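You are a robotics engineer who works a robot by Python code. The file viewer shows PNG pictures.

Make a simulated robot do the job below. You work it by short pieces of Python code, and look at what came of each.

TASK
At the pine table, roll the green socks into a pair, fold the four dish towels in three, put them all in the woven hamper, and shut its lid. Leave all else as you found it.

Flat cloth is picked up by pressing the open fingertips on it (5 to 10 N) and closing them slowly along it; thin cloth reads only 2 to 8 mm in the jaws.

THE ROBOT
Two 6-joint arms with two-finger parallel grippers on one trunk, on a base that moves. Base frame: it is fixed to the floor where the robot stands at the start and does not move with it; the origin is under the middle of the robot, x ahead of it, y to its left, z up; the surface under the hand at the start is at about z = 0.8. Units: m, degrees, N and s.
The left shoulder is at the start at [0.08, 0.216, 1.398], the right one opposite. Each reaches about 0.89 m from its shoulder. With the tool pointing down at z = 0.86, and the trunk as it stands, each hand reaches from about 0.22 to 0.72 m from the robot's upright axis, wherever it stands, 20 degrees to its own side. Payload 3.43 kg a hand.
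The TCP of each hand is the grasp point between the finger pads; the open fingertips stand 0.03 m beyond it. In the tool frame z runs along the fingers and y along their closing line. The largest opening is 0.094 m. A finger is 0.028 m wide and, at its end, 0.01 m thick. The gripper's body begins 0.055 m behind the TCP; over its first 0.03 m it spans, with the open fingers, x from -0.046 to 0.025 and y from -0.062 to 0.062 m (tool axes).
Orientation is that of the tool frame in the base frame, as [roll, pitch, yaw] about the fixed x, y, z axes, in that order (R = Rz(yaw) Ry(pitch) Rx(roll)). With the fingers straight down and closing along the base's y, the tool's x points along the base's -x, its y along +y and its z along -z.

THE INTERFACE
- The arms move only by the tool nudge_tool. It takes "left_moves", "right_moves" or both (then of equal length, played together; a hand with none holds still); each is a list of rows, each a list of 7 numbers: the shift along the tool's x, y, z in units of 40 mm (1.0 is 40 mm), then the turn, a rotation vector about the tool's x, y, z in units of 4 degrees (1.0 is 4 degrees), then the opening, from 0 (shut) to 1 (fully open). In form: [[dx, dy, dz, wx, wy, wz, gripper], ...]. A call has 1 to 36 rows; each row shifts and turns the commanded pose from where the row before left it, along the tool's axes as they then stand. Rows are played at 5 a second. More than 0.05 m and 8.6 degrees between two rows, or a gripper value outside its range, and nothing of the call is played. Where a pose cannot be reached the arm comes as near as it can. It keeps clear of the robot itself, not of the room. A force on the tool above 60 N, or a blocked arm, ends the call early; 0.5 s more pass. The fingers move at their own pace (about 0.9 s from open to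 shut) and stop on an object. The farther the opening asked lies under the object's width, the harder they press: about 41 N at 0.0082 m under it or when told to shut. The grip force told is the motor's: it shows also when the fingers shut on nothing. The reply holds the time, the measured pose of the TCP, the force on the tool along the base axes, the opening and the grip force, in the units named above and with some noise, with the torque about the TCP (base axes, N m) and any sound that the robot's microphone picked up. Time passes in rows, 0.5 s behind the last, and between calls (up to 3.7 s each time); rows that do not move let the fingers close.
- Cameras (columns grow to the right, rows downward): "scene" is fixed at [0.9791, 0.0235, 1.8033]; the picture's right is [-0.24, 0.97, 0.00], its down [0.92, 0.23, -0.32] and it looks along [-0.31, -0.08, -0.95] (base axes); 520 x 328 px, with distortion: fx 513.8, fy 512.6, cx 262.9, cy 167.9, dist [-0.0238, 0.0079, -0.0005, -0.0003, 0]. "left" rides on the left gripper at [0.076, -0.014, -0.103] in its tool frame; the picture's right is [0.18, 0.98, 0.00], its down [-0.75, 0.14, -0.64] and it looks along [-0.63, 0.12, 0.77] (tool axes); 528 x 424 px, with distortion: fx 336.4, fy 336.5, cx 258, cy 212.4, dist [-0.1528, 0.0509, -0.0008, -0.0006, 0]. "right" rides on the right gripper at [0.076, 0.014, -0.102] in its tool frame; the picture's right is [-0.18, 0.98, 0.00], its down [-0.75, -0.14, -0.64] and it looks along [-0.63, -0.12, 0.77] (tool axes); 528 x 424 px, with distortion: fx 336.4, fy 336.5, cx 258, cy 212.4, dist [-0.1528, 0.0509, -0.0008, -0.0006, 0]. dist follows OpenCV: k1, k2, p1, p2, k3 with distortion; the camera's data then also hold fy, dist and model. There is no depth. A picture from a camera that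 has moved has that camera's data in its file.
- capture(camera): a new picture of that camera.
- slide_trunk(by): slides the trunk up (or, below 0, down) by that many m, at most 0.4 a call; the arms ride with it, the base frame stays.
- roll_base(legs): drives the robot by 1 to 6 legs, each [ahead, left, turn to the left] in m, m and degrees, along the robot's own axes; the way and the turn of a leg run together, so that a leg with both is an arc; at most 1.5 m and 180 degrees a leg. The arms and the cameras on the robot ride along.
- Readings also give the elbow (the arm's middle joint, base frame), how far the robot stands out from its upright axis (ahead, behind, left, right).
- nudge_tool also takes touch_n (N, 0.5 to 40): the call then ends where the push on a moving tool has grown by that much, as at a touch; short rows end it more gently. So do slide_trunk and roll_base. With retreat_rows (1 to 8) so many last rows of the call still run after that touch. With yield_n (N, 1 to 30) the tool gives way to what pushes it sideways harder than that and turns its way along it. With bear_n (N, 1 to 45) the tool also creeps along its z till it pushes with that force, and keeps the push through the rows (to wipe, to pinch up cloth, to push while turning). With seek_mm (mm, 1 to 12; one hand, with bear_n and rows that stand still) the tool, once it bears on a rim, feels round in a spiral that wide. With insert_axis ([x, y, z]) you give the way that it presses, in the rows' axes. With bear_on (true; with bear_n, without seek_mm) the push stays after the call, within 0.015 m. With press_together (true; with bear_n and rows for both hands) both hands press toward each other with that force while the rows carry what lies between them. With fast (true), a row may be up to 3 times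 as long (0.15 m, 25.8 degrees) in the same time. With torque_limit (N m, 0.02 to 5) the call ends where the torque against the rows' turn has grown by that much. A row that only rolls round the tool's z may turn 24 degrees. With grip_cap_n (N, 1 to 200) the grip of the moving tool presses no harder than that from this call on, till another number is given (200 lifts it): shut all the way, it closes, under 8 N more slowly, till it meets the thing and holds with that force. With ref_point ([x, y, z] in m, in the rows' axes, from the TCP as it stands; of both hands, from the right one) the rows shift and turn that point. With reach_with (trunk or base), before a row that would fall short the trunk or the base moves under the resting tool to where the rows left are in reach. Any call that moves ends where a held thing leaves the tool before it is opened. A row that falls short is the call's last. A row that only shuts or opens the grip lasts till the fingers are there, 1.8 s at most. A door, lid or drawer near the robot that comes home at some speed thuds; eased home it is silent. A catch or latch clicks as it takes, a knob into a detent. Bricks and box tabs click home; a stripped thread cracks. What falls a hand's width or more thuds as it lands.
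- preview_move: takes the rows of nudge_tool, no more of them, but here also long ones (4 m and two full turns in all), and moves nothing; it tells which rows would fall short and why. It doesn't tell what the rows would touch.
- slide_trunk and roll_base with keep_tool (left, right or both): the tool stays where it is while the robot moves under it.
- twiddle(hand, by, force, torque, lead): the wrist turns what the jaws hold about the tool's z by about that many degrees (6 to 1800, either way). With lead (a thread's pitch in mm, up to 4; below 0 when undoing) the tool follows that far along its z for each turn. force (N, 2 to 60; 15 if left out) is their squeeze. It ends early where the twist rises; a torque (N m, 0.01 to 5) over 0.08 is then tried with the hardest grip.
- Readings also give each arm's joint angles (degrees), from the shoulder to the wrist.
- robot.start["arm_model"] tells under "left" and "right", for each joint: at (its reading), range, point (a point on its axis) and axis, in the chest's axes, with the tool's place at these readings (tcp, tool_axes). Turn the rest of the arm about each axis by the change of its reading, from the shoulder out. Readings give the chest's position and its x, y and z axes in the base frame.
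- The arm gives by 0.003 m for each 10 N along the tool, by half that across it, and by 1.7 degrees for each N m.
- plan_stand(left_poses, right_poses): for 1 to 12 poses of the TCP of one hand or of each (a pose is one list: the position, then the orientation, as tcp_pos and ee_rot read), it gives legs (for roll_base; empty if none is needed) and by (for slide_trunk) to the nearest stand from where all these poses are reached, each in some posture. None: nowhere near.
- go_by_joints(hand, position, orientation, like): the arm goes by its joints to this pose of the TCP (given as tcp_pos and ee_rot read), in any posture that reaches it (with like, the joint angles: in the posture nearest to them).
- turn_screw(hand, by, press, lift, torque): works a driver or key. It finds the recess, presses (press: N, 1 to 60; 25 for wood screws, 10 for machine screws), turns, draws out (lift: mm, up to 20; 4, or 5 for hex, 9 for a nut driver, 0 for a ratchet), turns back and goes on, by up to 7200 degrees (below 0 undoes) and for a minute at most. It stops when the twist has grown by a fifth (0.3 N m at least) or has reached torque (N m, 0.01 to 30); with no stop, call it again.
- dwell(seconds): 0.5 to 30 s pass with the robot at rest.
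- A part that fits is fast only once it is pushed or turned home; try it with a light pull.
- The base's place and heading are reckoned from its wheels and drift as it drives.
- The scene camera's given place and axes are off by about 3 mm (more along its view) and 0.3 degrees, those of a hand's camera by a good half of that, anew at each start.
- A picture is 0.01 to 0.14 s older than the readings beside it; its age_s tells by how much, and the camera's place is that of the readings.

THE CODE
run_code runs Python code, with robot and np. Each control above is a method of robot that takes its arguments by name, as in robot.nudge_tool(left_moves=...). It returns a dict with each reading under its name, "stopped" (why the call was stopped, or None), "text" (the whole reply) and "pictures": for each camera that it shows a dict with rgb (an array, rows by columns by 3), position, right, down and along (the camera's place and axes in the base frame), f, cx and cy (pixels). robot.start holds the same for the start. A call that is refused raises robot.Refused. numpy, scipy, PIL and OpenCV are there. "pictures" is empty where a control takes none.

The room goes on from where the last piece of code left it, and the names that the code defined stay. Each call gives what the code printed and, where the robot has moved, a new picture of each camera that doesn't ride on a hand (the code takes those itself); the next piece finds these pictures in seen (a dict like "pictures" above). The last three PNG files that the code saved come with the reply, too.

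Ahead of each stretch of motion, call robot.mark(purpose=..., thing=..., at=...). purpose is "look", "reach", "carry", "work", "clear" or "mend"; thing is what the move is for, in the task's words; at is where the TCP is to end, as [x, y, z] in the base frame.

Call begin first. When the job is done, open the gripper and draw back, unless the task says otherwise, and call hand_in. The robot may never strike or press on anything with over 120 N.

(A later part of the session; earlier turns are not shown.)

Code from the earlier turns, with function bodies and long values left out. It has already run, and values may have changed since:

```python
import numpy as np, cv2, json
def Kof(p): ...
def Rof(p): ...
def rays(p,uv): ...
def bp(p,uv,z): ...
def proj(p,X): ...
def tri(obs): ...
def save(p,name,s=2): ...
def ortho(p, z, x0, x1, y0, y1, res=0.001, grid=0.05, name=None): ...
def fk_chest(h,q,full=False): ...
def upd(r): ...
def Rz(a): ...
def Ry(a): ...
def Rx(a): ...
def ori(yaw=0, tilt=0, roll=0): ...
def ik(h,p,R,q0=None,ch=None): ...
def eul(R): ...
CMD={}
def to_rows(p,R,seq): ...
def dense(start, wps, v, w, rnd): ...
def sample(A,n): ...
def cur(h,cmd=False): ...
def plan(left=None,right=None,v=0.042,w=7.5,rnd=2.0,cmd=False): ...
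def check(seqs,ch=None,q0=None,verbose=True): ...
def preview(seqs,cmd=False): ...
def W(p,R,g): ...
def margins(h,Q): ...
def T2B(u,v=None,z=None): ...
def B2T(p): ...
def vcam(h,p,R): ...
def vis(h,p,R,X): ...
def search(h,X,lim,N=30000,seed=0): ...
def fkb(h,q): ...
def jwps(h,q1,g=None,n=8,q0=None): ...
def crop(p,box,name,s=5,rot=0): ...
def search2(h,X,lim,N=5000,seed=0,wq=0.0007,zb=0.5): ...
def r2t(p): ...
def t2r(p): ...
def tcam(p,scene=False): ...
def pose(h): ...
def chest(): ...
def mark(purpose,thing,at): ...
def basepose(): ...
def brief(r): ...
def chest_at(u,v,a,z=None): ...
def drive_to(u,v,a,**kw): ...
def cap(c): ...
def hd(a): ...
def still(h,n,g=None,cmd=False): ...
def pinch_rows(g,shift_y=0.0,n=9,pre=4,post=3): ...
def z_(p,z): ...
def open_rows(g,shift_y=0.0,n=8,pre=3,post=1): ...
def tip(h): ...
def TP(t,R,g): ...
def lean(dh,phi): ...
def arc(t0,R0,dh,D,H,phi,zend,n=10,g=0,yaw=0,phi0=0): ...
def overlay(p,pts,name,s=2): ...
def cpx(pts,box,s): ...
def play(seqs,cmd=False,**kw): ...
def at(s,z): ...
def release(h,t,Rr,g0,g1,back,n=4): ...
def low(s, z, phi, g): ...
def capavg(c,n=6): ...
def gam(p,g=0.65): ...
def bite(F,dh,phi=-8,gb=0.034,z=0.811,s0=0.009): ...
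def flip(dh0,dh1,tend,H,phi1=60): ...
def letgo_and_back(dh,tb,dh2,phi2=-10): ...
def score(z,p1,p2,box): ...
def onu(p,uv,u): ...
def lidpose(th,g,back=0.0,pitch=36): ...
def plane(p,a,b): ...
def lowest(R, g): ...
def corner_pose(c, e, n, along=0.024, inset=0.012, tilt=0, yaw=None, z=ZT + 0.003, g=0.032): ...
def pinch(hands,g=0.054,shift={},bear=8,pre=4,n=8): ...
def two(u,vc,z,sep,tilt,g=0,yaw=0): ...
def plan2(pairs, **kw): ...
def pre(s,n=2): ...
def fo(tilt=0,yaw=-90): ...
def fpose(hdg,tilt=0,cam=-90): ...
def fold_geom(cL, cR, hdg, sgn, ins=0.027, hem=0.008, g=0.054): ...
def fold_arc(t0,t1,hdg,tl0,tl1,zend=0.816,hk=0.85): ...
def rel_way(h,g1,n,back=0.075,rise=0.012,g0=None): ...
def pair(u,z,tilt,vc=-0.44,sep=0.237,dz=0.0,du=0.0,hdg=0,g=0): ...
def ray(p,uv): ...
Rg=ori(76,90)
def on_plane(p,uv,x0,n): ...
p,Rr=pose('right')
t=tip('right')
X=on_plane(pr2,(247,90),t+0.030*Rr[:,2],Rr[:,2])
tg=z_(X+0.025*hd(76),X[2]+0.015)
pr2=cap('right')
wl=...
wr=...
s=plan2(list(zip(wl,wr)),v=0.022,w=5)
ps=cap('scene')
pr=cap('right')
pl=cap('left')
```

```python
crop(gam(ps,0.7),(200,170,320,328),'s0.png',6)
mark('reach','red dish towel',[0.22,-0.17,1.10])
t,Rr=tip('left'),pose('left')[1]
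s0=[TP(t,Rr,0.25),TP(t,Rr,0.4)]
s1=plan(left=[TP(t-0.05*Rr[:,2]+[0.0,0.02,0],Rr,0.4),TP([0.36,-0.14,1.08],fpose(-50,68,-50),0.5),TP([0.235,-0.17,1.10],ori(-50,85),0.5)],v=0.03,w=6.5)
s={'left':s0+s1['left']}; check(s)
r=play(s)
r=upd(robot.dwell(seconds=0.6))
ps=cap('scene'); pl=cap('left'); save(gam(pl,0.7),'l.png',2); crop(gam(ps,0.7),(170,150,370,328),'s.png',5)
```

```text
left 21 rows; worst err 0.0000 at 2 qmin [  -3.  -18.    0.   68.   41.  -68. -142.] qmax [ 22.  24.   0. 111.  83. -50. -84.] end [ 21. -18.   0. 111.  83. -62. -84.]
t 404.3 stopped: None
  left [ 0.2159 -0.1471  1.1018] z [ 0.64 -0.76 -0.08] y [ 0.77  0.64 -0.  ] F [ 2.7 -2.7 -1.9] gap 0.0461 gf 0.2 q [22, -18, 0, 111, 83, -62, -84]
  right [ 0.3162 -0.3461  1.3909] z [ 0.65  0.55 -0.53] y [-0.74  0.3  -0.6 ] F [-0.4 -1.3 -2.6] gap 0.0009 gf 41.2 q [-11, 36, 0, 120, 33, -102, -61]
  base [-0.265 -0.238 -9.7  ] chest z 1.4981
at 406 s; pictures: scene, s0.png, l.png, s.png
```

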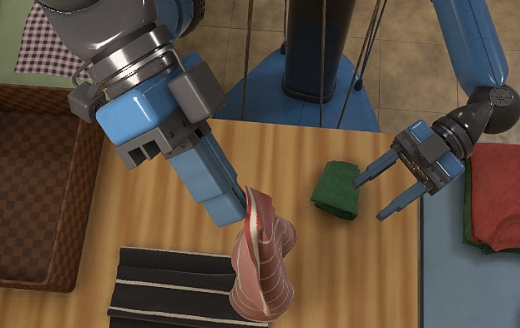

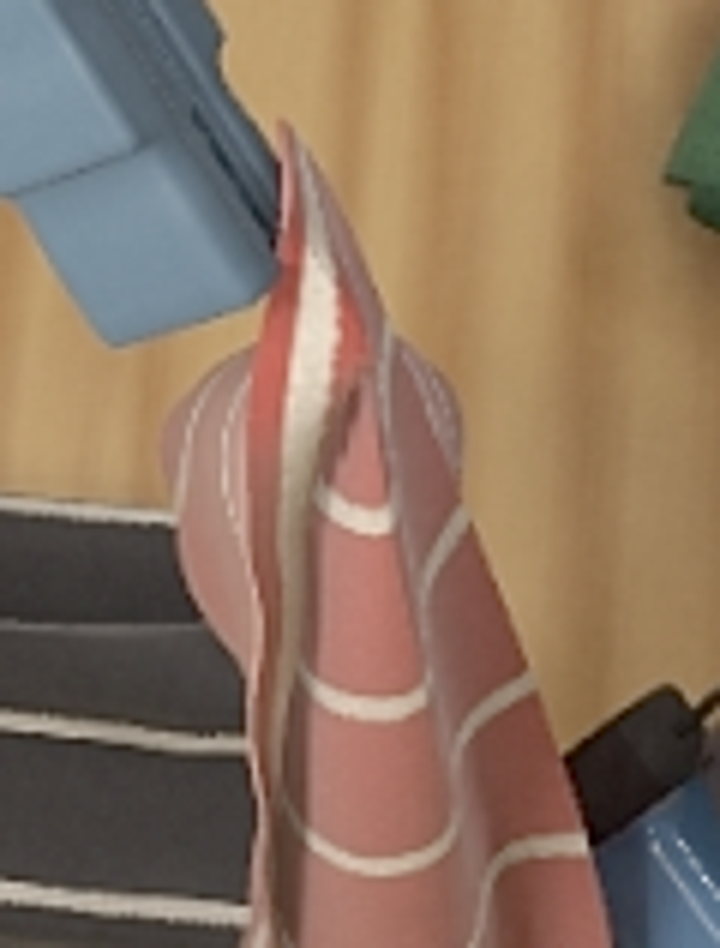

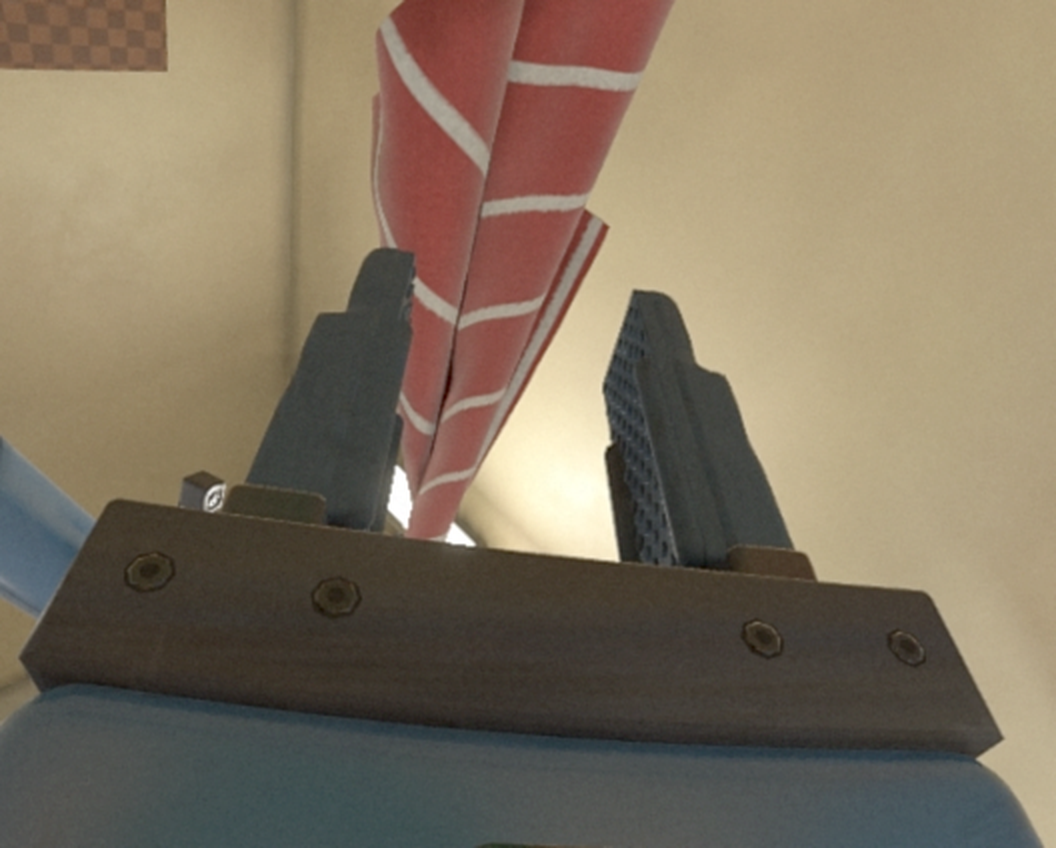

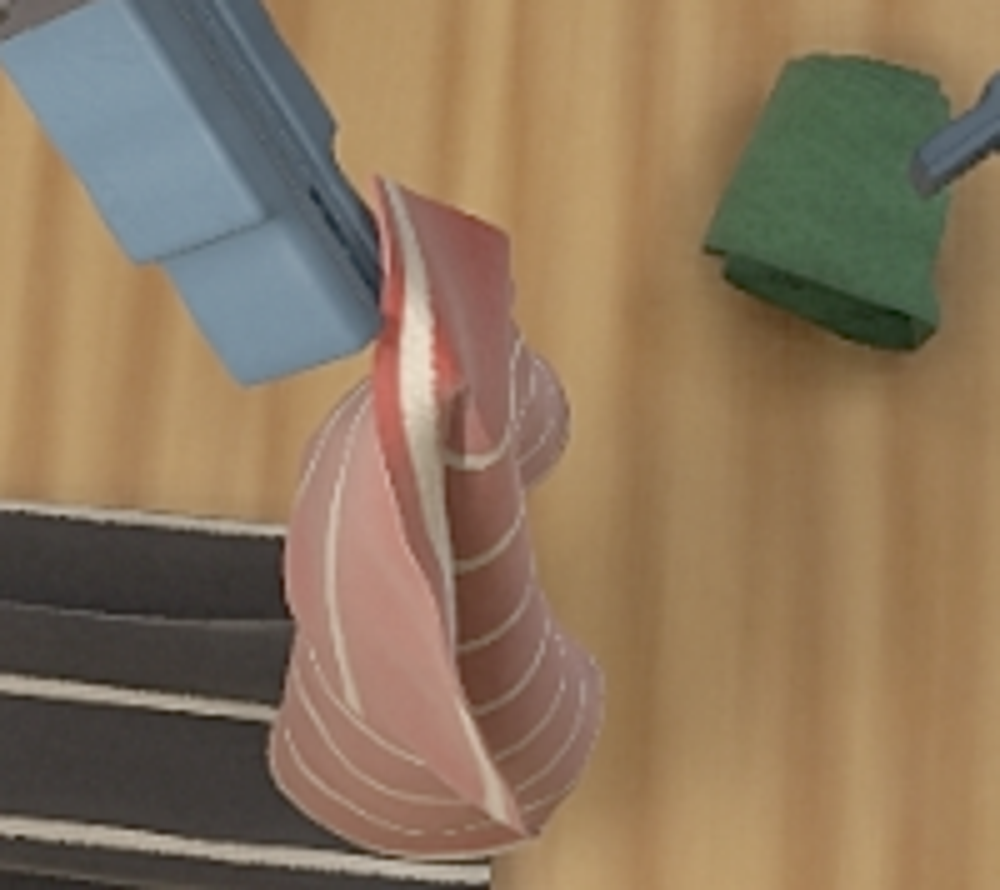

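```python
B1,e=tri([(ps,(275.5,317.5)),(pl,(304,114))]); print(B1,e,np.linalg.norm(B1-tip('right')))
t0=tip('right'); t1=np.array([0.30,-0.31,1.375]); R1=Rz(55)@pose('right')[1]
Bp=t1+Rz(55)@(B1-t0); print('expected',Bp)
s=plan(right=[TP(t1,R1,0)],left=[TP(Bp-0.115*hd(-66)+[0,0,0.012],ori(-66,88),0.5)],v=0.015,w=3.2); check(s)
r=play(s)
r=upd(robot.dwell(seconds=0.8))
ps=cap('scene'); pl=cap('left'); save(gam(pl,0.7),'l.png',2); crop(gam(ps,0.7),(200,150,400,328),'s.png',5)
```

```text
[ 0.4069 -0.2827  1.1366] [0.0008452425898190552, 0.0008452425898190288] 0.2528647447254035
expected [ 0.3022 -0.225   1.1368]
left 20 rows; worst err 0.0000 at 17 qmin [ 22. -18.   0. 103.  83. -90. -85.] qmax [ 33.  -3.   0. 110.  88. -63. -79.] end [ 33.  -3.   0. 103.  88. -90. -79.]
right 20 rows; worst err 0.0156 at 19 qmin [ -10.   36.    0.   89.   34. -115.  -95.] qmax [  -5.   48.    0.  119.   74. -102.  -61.] end [  -5.   48.    0.   89.   74. -115.  -95.]
right hand would fall short: row 18 (row 18: joint 5 at its end (1 is at the shoulder); short by 0.003 m and 4.0 degrees; no clear posture reaches the last pose from here; it does with the base -0.071 m ahead and -0.071 to the left; it does with the tool turned by [12.0, -3.0, -9.0] degrees about the base axes; with reach_with the robot looks for a place from which the rows are in reach)
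Traceback (most recent call last):
  File "code137", line 5, in <module>
    r=play(s)
  File "code38", line 6, in play
    if 'every row is in reach' not in t and not kw.get('force'): print(t); raise RuntimeError('preview')
                                                                           ^^^^^^^^^^^^^^^^^^^^^^^^^^^^^
RuntimeError: preview
at 411 s; pictures: scene
```

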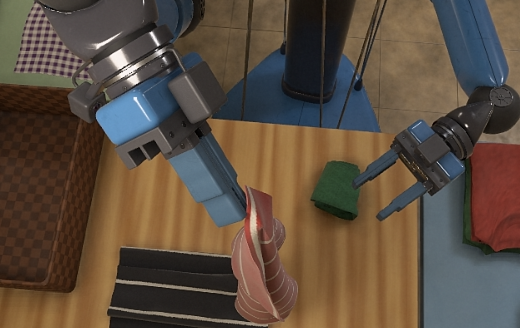

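```python
t1=np.array([0.30,-0.29,1.37]); R1=fpose(78,60,75)
Bp=t1+Rz(55)@(B1-t0)
s=plan(right=[TP(t1,R1,0)],left=[TP(Bp-0.115*hd(-66)+[0,0,0.012],ori(-66,88),0.5)],v=0.015,w=3.2); check(s)
r=play(s)
r=upd(robot.dwell(seconds=0.8))
ps=cap('scene'); pl=cap('left'); save(gam(pl,0.7),'l.png',2); crop(gam(ps,0.7),(200,150,400,328),'s.png',5)
```

```text
left 21 rows; worst err 0.0000 at 18 qmin [ 22. -18.   0. 101.  83. -93. -85.] qmax [ 36.  -1.   0. 110.  88. -63. -80.] end [ 36.  -1.   0. 101.  88. -93. -80.]
right 21 rows; worst err 0.0000 at 20 qmin [ -11.   36.    0.  103.   34. -109. -112.] qmax [  -7.   41.    0.  120.   65. -101.  -61.] end [  -7.   41.    0.  103.   65. -109. -112.]
t 415.6 stopped: None
  left [ 0.2431 -0.0717  1.1444] z [ 0.41 -0.91 -0.04] y [ 0.91  0.41 -0.  ] F [ 2.4 -2.7 -2.7] gap 0.0461 gf 0.1 q [36, -1, 0, 101, 88, -93, -80]
  right [ 0.2943 -0.3148  1.3851] z [ 0.18  0.85 -0.5 ] y [-0.36 -0.42 -0.84] F [ 2.  -1.8  1. ] gap 0.0009 gf 41.1 q [-7, 41, 0, 103, 65, -109, -112]
  base [-0.265 -0.238 -9.7  ] chest z 1.4981
at 417 s; pictures: scene, l.png, s.png
```

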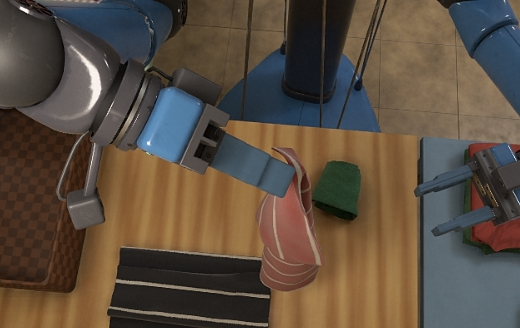

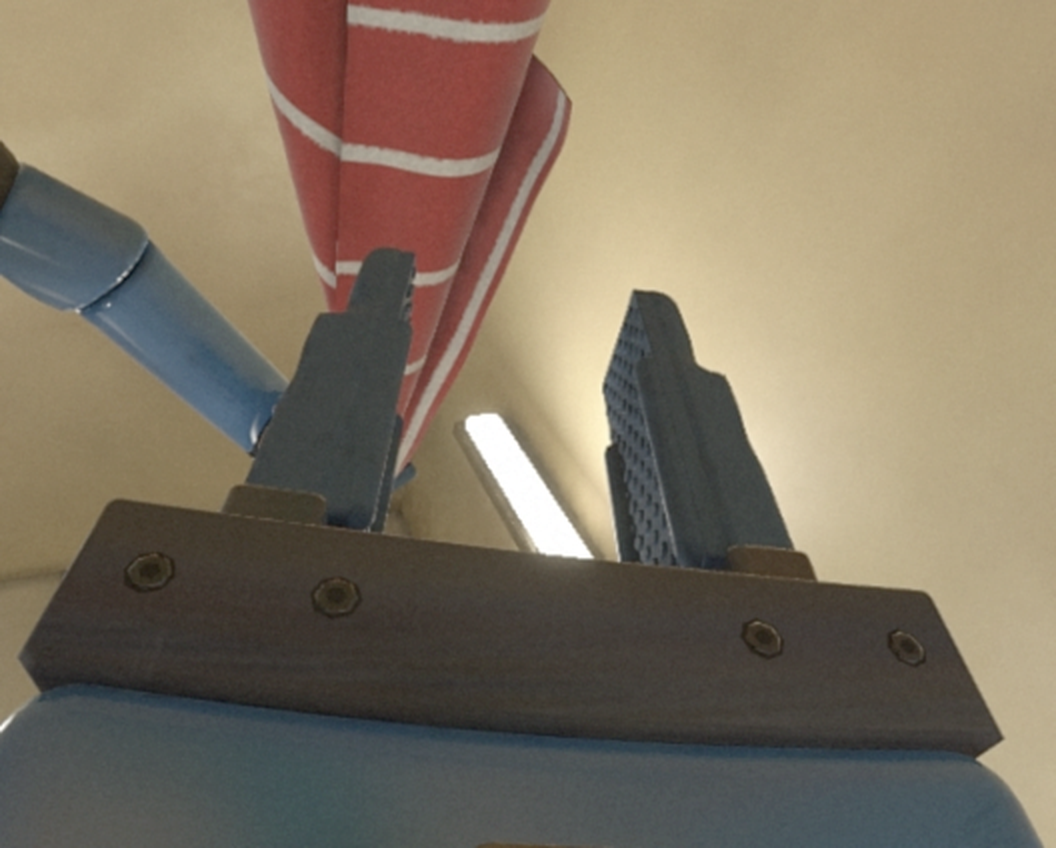

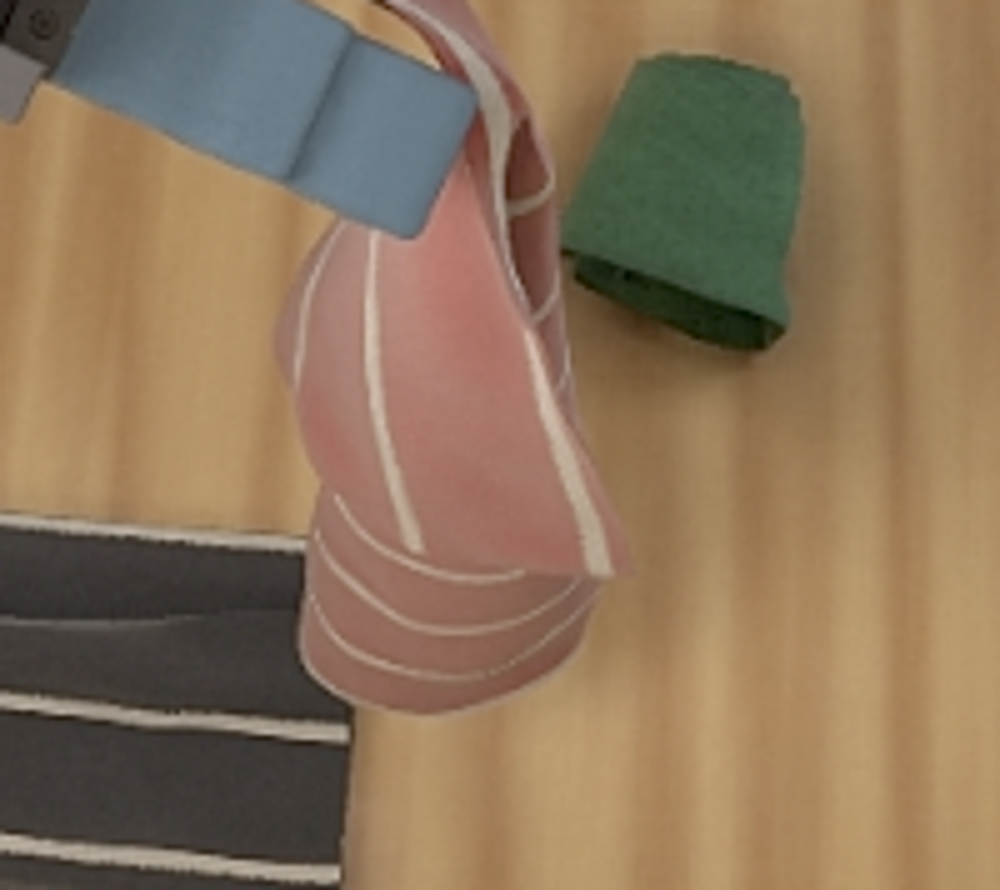

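```python
ps=cap('scene'); pl=cap('left'); crop(gam(pl,0.7),(200,0,320,120),'l0.png',6); crop(gam(ps,0.7),(280,220,360,300),'s0.png',8)
B1,e=tri([(ps,(326,264.4)),(pl,(286,51))]); print(B1,e,np.linalg.norm(B1-tip('right')))
Rg=ori(-76,90); tg=B1+0.02*hd(-80)+[0,0,0.014]
s=plan(left=[TP(tg-0.055*hd(-76),Rg,0.42)],v=0.02,w=3.5); check(s)
r=play(s)
ps=cap('scene'); pl=cap('left'); save(gam(pl,0.7),'l.png',2); crop(gam(ps,0.7),(270,200,420,325),'s.png',6)
```

```text
[ 0.3327 -0.2216  1.123 ] [0.0012727514410715687, 0.0012727514410715468] 0.2582126319584563
left 8 rows; worst err 0.0000 at 7 qmin [ 21.  -1.   0.  83.  88. -92. -86.] qmax [ 35.  11.   0. 101.  90. -87. -80.] end [ 21.  11.   0.  83.  90. -87. -86.]
t 419.3 stopped: None
  left [ 0.3154 -0.1586  1.1378] z [ 0.24 -0.97  0.  ] y [0.97 0.24 0.  ] F [ 2.2 -1.2 -3.4] gap 0.0409 gf 0.1 q [21, 11, 0, 84, 90, -87, -86]
  right [ 0.2941 -0.3151  1.385 ] z [ 0.19  0.85 -0.5 ] y [-0.36 -0.42 -0.84] F [ 2.  -1.8  1.1] gap 0.0009 gf 40.5 q [-7, 41, 0, 104, 65, -109, -112]
  base [-0.265 -0.238 -9.7  ] chest z 1.4981
at 419 s; pictures: scene, s0.png, l.png, s.png
```

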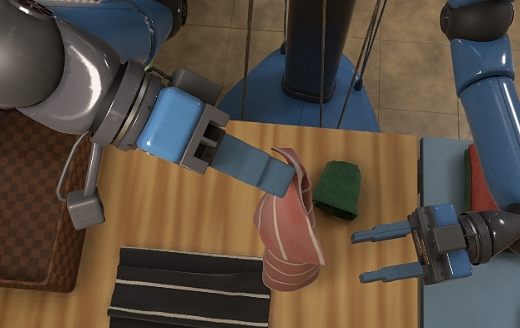

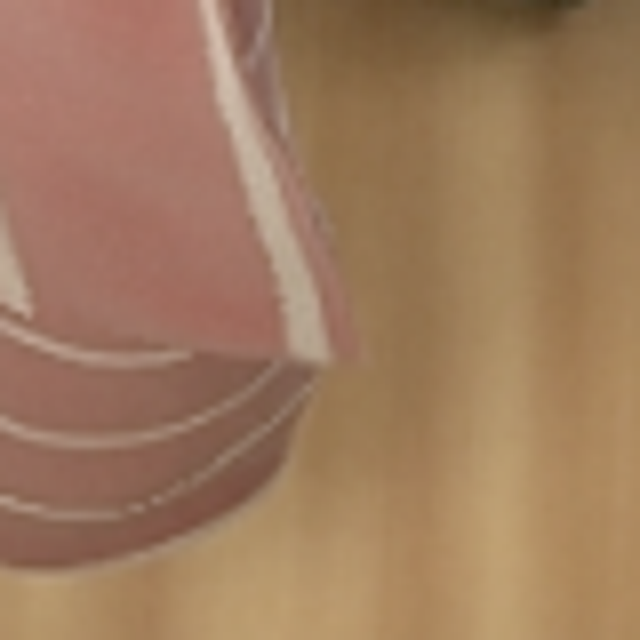

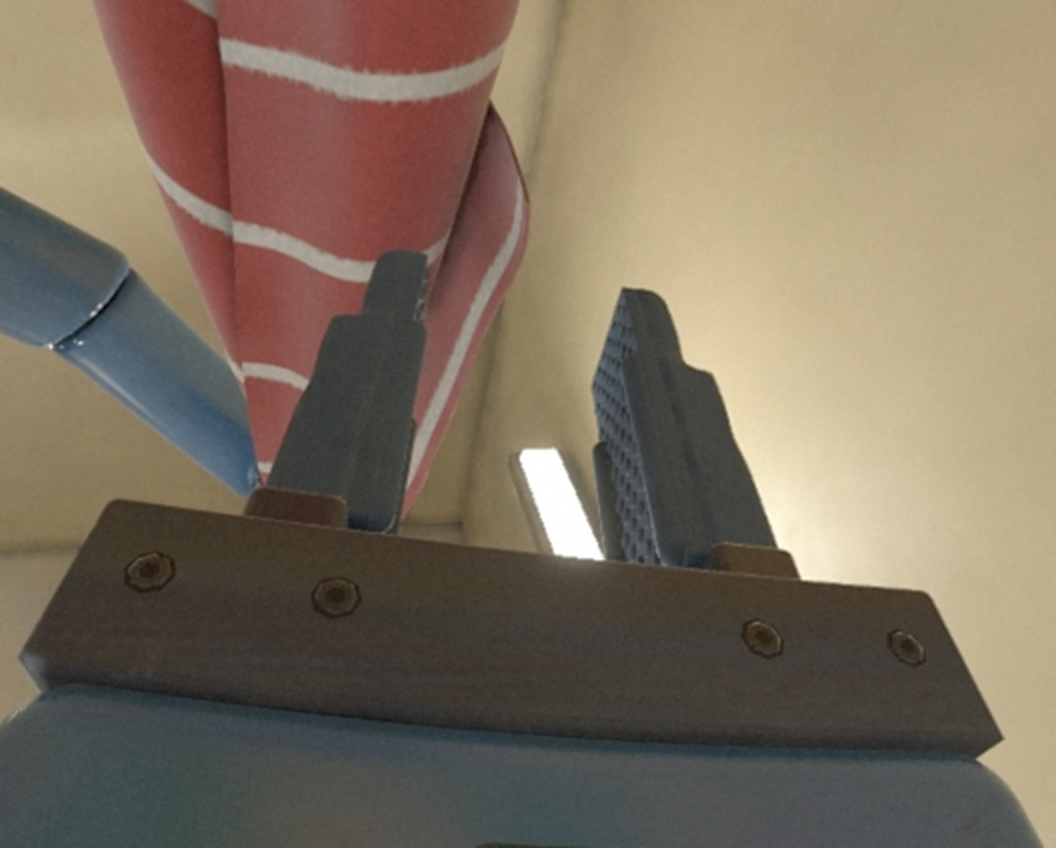

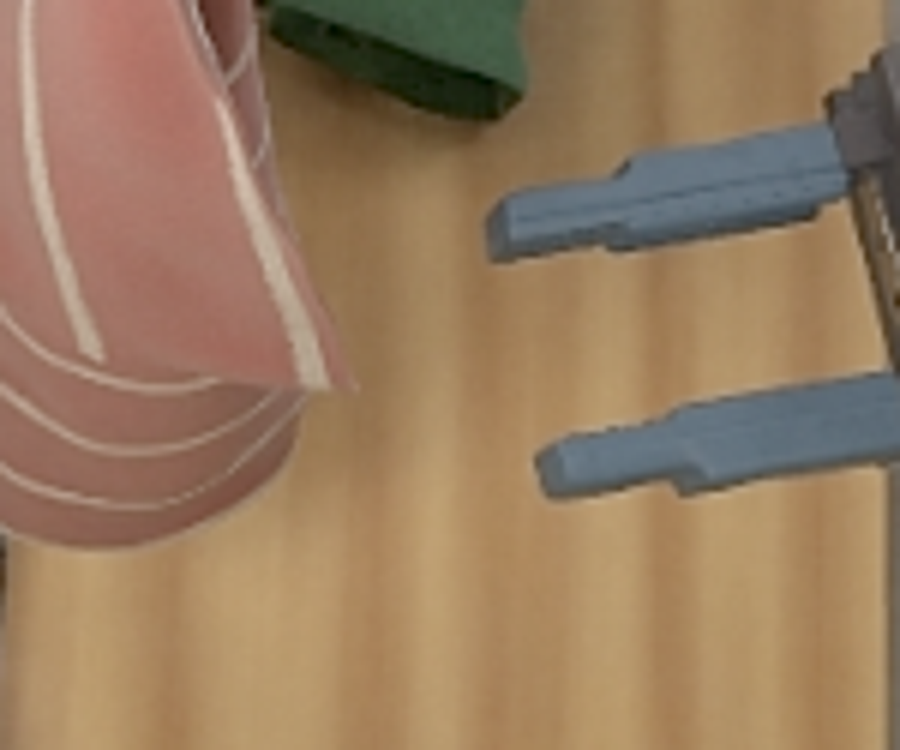

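```python
B1,e=tri([(ps,(329.5,265)),(pl,(264.5,103))]); print(B1,e)
t=tip('left'); tg=B1+0.024*hd(-76)+0.004*hd(14)+[0,0,0.009]; print(tg,(tg-t)@Rg)
s={'left':[TP(t+(tg-t)*k,Rg,0.36) for k in (0.2,0.5,0.8,1.0)]+[TP(tg-0.004*hd(14),Rg,g_) for g_ in (0.2,0.05,0,0,0)]}
r=play(s)
ps=cap('scene'); pl=cap('left'); save(gam(pl,0.7),'l.png',2); crop(gam(ps,0.7),(270,200,420,325),'s.png',6)
```

```text
[ 0.3329 -0.2171  1.1253] [0.0016341517467317892, 0.0016341517467318195]
[ 0.3426 -0.2394  1.1343] [0.0036 0.0068 0.055 ]
t 421.9 stopped: None
  left [ 0.3313 -0.2115  1.1343] z [ 0.24 -0.97  0.  ] y [0.97 0.24 0.  ] F [ 2.7 -1.4 -3.7] gap 0.002 gf 41.1 q [13, 12, 0, 81, 90, -80, -87]
  right [ 0.2943 -0.3151  1.3849] z [ 0.19  0.85 -0.5 ] y [-0.36 -0.42 -0.84] F [ 2.  -1.8  1. ] gap 0.0009 gf 40.8 q [-7, 41, 0, 104, 65, -109, -112]
  base [-0.265 -0.238 -9.7  ] chest z 1.4981
at 422 s; pictures: scene, l.png, s.png
```

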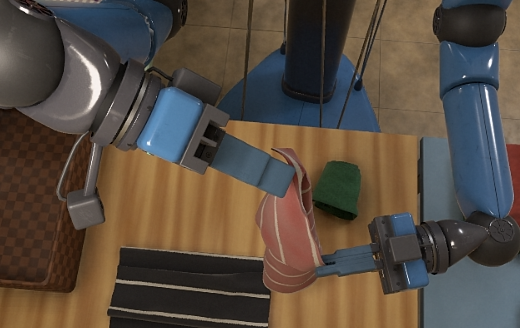

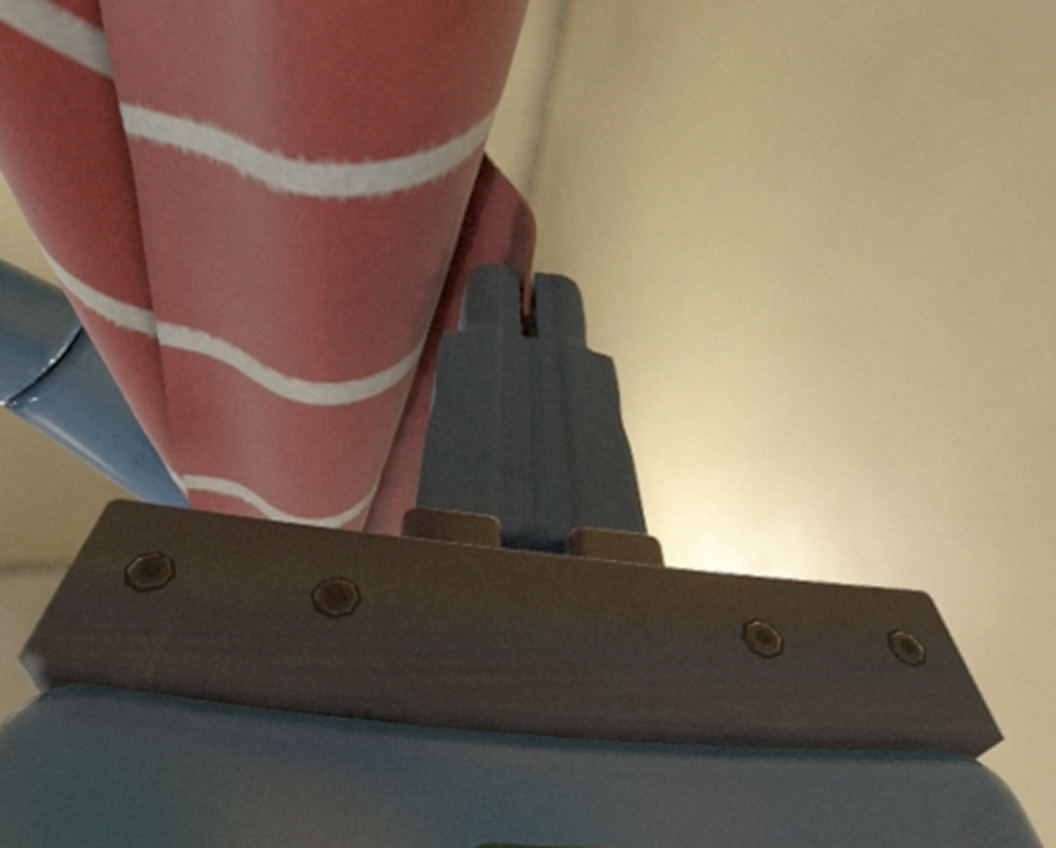

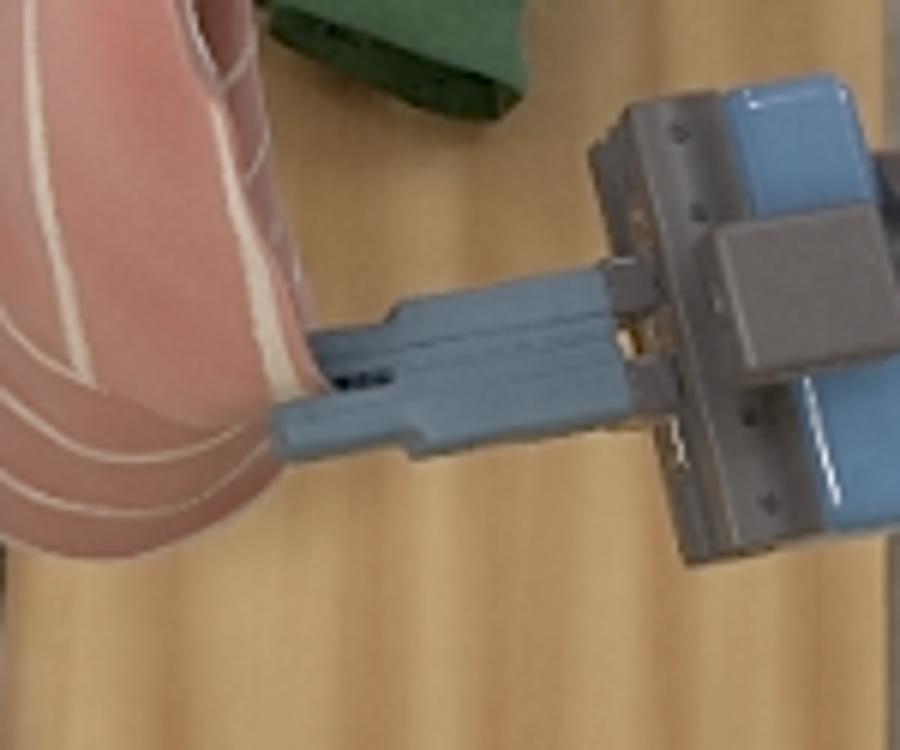

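```python
mark('work','red dish towel',[0.42,-0.26,1.38])
wl=[TP([0.36,-0.14,1.19],fpose(-62,75,-30),0),TP([0.40,-0.05,1.29],fpose(-35,60,-70),0),TP([0.44,-0.01,1.36],fpose(-15,55,-90),0)]
wr=[TP([0.33,-0.285,1.37],fpose(65,60,88),0),TP([0.39,-0.265,1.365],fpose(40,58,105),0),TP([0.44,-0.245,1.36],fpose(20,56,120),0)]
s=pre(plan2(list(zip(wl,wr)),v=0.025,w=6),1); check(s)
print(np.round([np.linalg.norm((a[0]+0.03*a[1][:,2])-(b[0]+0.03*b[1][:,2]-0.012*b[1][:,0])) for a,b in zip(s['left'],s['right'])],3))
```

```text
left 19 rows; worst err 0.0000 at 15 qmin [  13.   12.    0.   81.   22. -101. -101.] qmax [ 25.  36.   0. 120.  90. -79. -87.] end [  21.   36.    0.  119.   22. -101. -101.]
right 19 rows; worst err 0.0000 at 1 qmin [ -27.   40.    0.   98.    2. -109. -122.] qmax [  -7.   44.    0.  107.   65.  -86. -112.] end [ -27.   44.    0.   98.    2.  -86. -121.]
[0.247 0.245 0.24  0.236 0.232 0.231 0.231 0.229 0.224 0.219 0.216 0.215 0.216 0.218 0.219 0.219 0.221 0.225 0.227]
at 422 s; pictures: none, as the robot has not moved
```

```python
r=play(s)
ps=cap('scene'); pr=cap('right'); pl=cap('left'); save(gam(pr,0.7),'r.png',2); save(gam(pl,0.7),'l.png',2); save(gam(ps,0.7),'s.png',2)
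```

```text
t 426.5 stopped: None
  left [ 0.4173 -0.0037  1.3777] z [ 0.79 -0.21 -0.57] y [ 0.55 -0.15  0.82] F [ 0.9 -3.6 -2.3] gap 0.002 gf 41.4 q [21, 36, 0, 118, 21, -101, -101]
  right [ 0.4163 -0.2528  1.3777] z [ 0.78  0.28 -0.56] y [-0.28 -0.64 -0.72] F [-0.  -1.3 -3.6] gap 0.0009 gf 41.1 q [-28, 44, 0, 98, 2, -86, -121]
  base [-0.265 -0.238 -9.7  ] chest z 1.4981
at 428 s; pictures: scene, r.png, l.png, s.png
```

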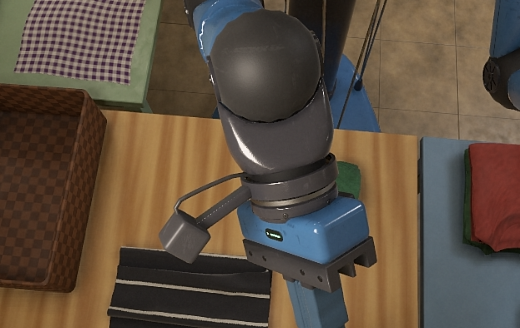

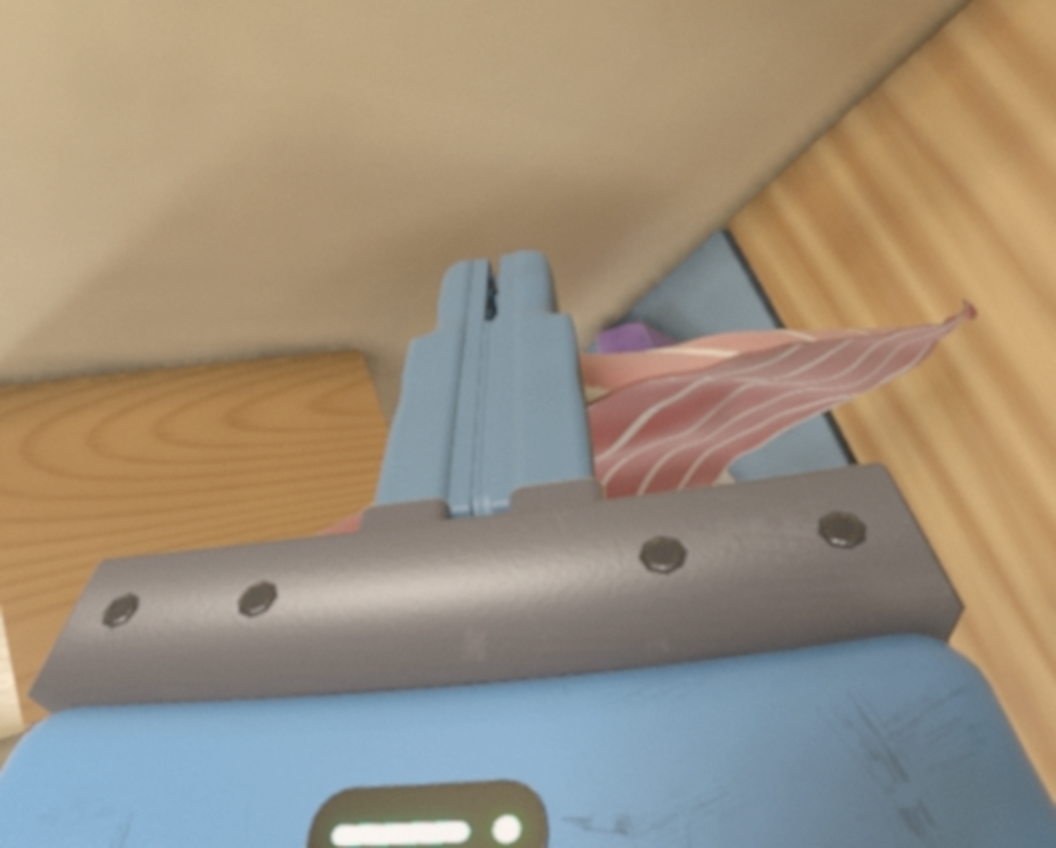

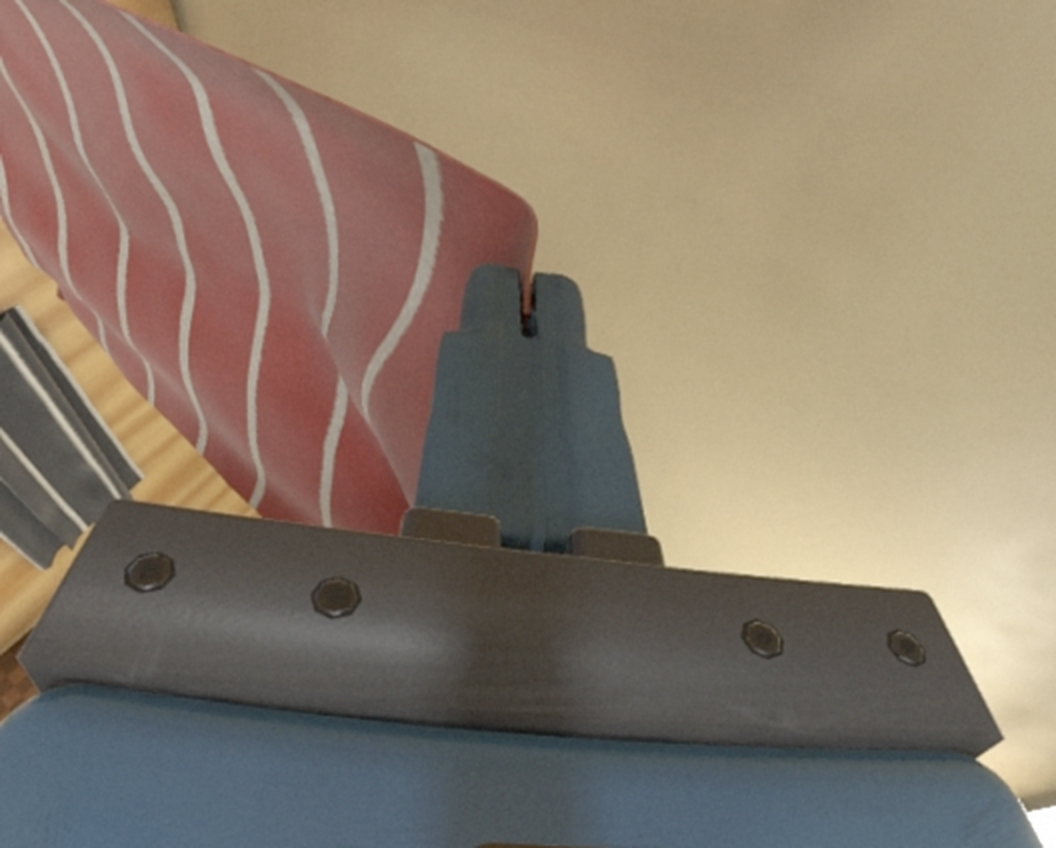

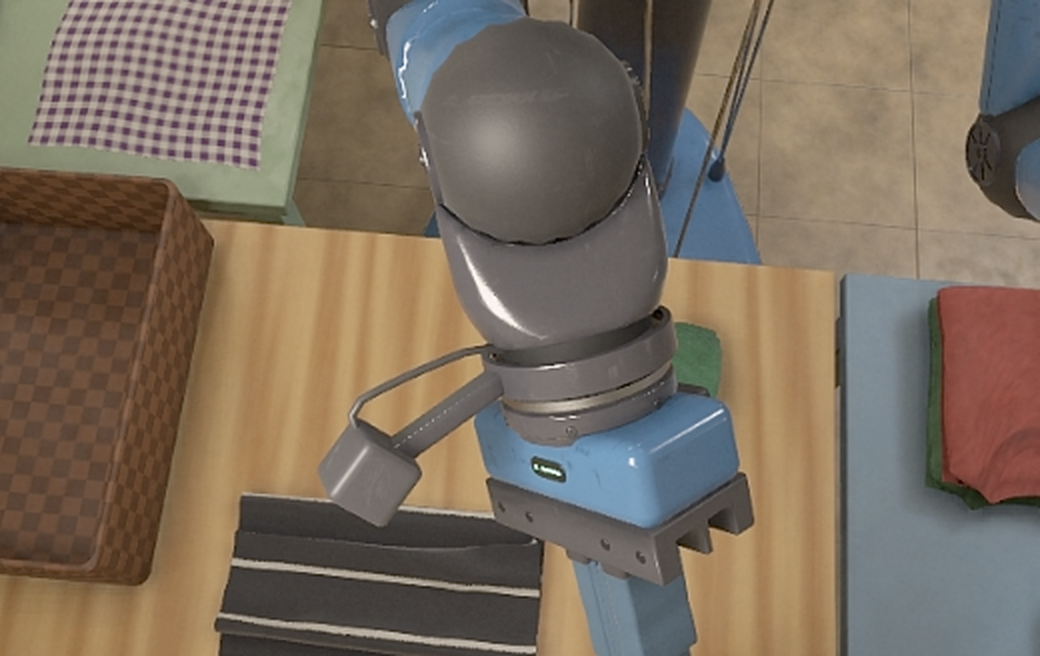

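```python
r=upd(robot.slide_trunk(by=-0.09)); CMD.clear()
def pair2(u,z,tilt,vl,vr,dz=0,du=0,hl=-12,hr=18,cl=-90,cr=120,g=0):
    return TP([u,vl,z],fpose(hl,tilt,cl),g),TP([u+du,vr,z+dz],fpose(hr,tilt,cr),g)
mark('work','red dish towel',[0.49,-0.255,1.27])
s=plan2([pair2(0.512,1.255,52,0.006,-0.248)],v=0.012,w=3); check(s)
r=play(s)
print(np.linalg.norm(tip('left')-tip('right')+0.012*pose('right')[1][:,0]))
pr=cap('right'); pl=cap('left'); save(gam(pr,0.7),'r.png',2); save(gam(pl,0.7),'l.png',2)
```

```text
left 8 rows; worst err 0.0000 at 0 qmin [  20.   36.    0.  101.   17. -101. -103.] qmax [  21.   42.    0.  118.   21.  -94. -102.] end [  20.   42.    0.  101.   17.  -94. -103.]
right 8 rows; worst err 0.0000 at 5 qmin [ -27.   45.    0.   76.    2.  -86. -122.] qmax [ -26.   54.    0.   97.    2.  -78. -121.] end [ -26.   54.    0.   76.    2.  -78. -122.]
t 434.8 stopped: None
  left [0.4891 0.0103 1.273 ] z [ 0.77 -0.17 -0.62] y [ 0.6  -0.12  0.79] F [-1.1 -2.9 -0.8] gap 0.002 gf 41.0 q [20, 42, 0, 101, 18, -94, -103]
  right [ 0.4889 -0.2553  1.2732] z [ 0.75  0.25 -0.61] y [-0.35 -0.64 -0.68] F [ 1.8  1.6 -1.3] gap 0.0009 gf 40.7 q [-26, 54, 0, 76, 2, -78, -122]
  base [-0.265 -0.238 -9.7  ] chest z 1.4081
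0.2445694136871119
at 436 s; pictures: scene, r.png, l.png
```

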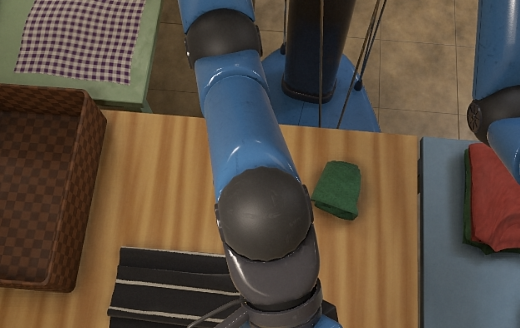

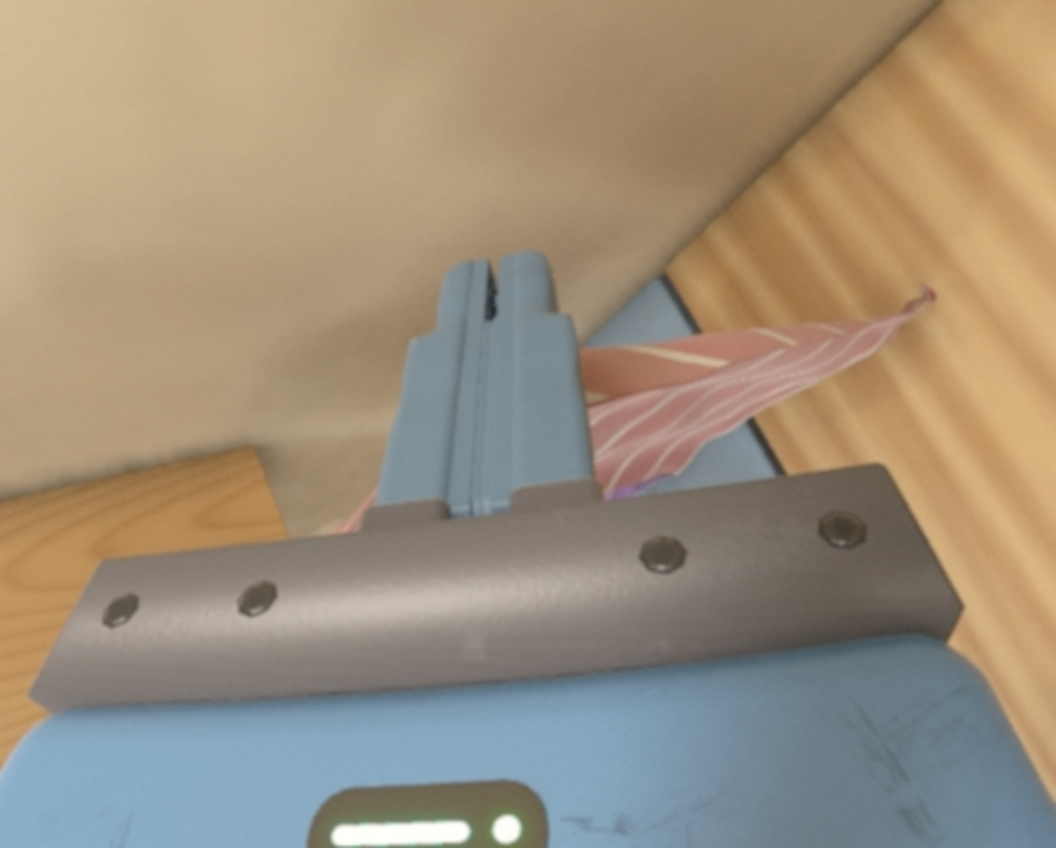

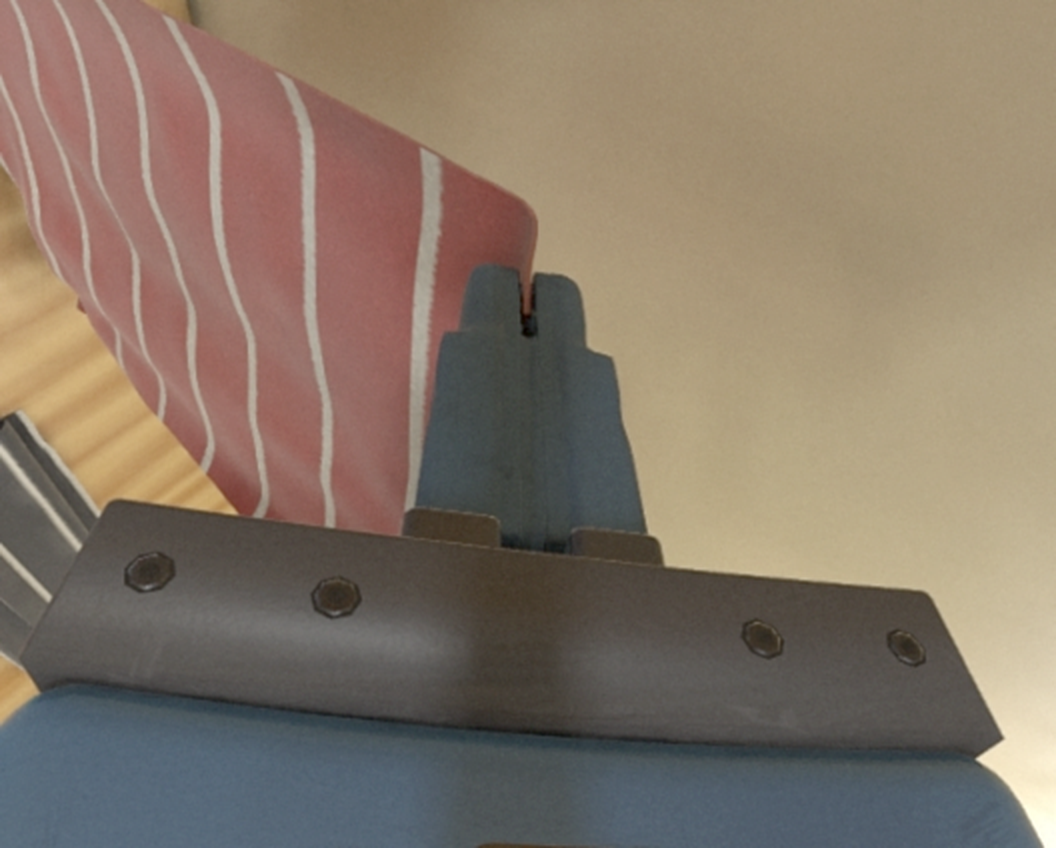

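```python
pr=cap('right'); pl=cap('left')
crop(gam(pr,0.7),(280,120,490,260),'r.png',5); crop(gam(pl,0.7),(0,60,160,280),'l.png',4)
print(tri([(pl,(39,153)),(pr,(466,147))]))
for uv in [(215,75),(142,37),(85,9)]: print(on_plane(pl,uv,[0,0.012,0],np.array([0,1.,0])))
```

```text
(array([ 0.5113, -0.216 ,  0.8445]), [0.001492786600059086, 0.0014927866000592244])
[0.5442 0.012  1.1961]
[0.5504 0.012  1.1196]
[0.5563 0.012  1.0334]
at 436 s; pictures: r.png, l.png
```

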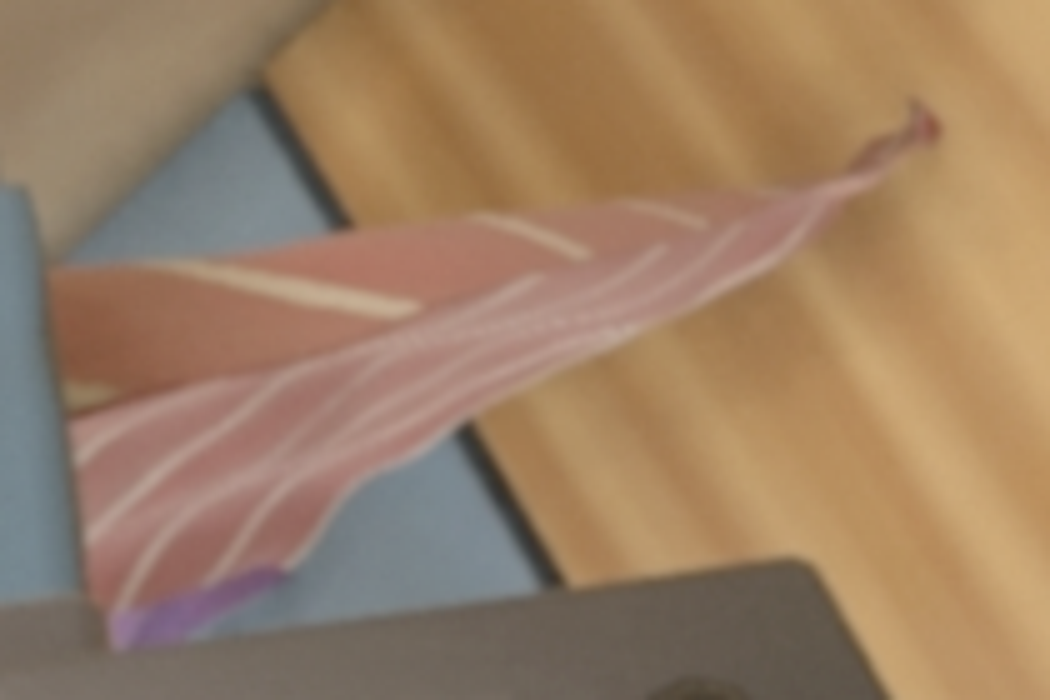

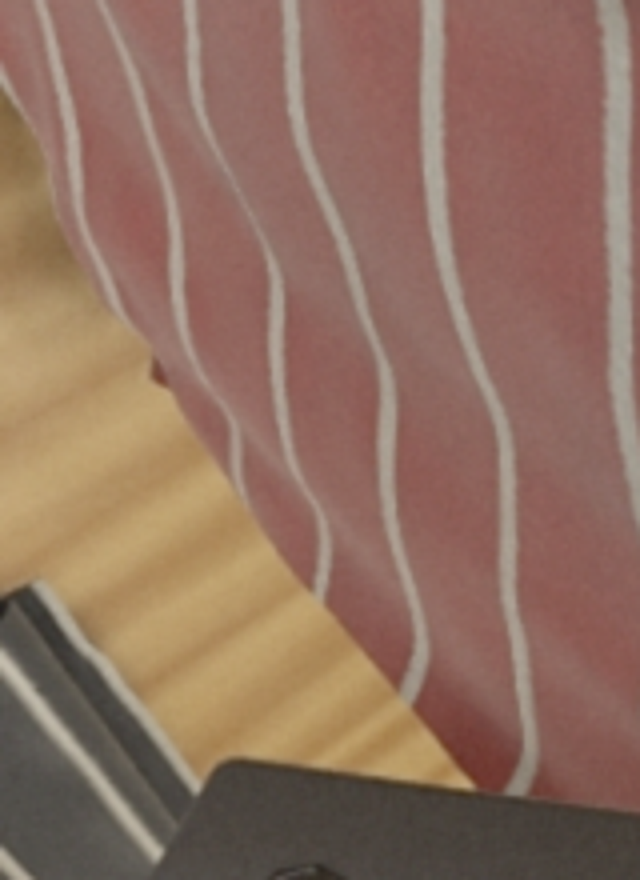

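```python
def AP(a,Rr,g=0,k=0.012): return TP(np.array(a)+k*Rr[:,0],Rr,g)
a0=tip('right')-0.012*pose('right')[1][:,0]; print(a0)
a1=a0+[0,0,0.018]
s=plan(right=[AP(a0+(a1-a0)*k,fpose(18,52,c_)) for k,c_ in ((0.3,90),(0.6,60),(1,30),(1,0),(1,-20))],v=0.02,w=8.3,rnd=1); check(s)
r=play(s)
pr=cap('right'); pl=cap('left'); save(gam(pr,0.7),'r.png',2); save(gam(pl,0.7),'l.png',2)
```

```text
[ 0.5046 -0.2392  1.25  ]
right 18 rows; worst err 0.0000 at 16 qmin [ -27.   53.    0.   76.    1.  -80. -118.] qmax [-25.  54.   0.  80.   2. -78.  20.] end [-27.  53.   0.  80.   1. -80.  20.]
t 440.0 stopped: None
  left [0.4891 0.0089 1.2729] z [ 0.77 -0.17 -0.62] y [ 0.6  -0.13  0.79] F [ 0.6 -6.3 -2. ] gap 0.002 gf 40.9 q [20, 42, 0, 101, 17, -94, -103]
  right [ 0.4749 -0.2435  1.2774] z [ 0.74  0.25 -0.62] y [-0.1   0.96  0.28] F [ 0.7  2.4 -1.8] gap 0.0012 gf 41.0 q [-27, 53, 0, 79, 1, -80, 19]
  base [-0.265 -0.238 -9.7  ] chest z 1.4081
at 440 s; pictures: scene, r.png, l.png
```

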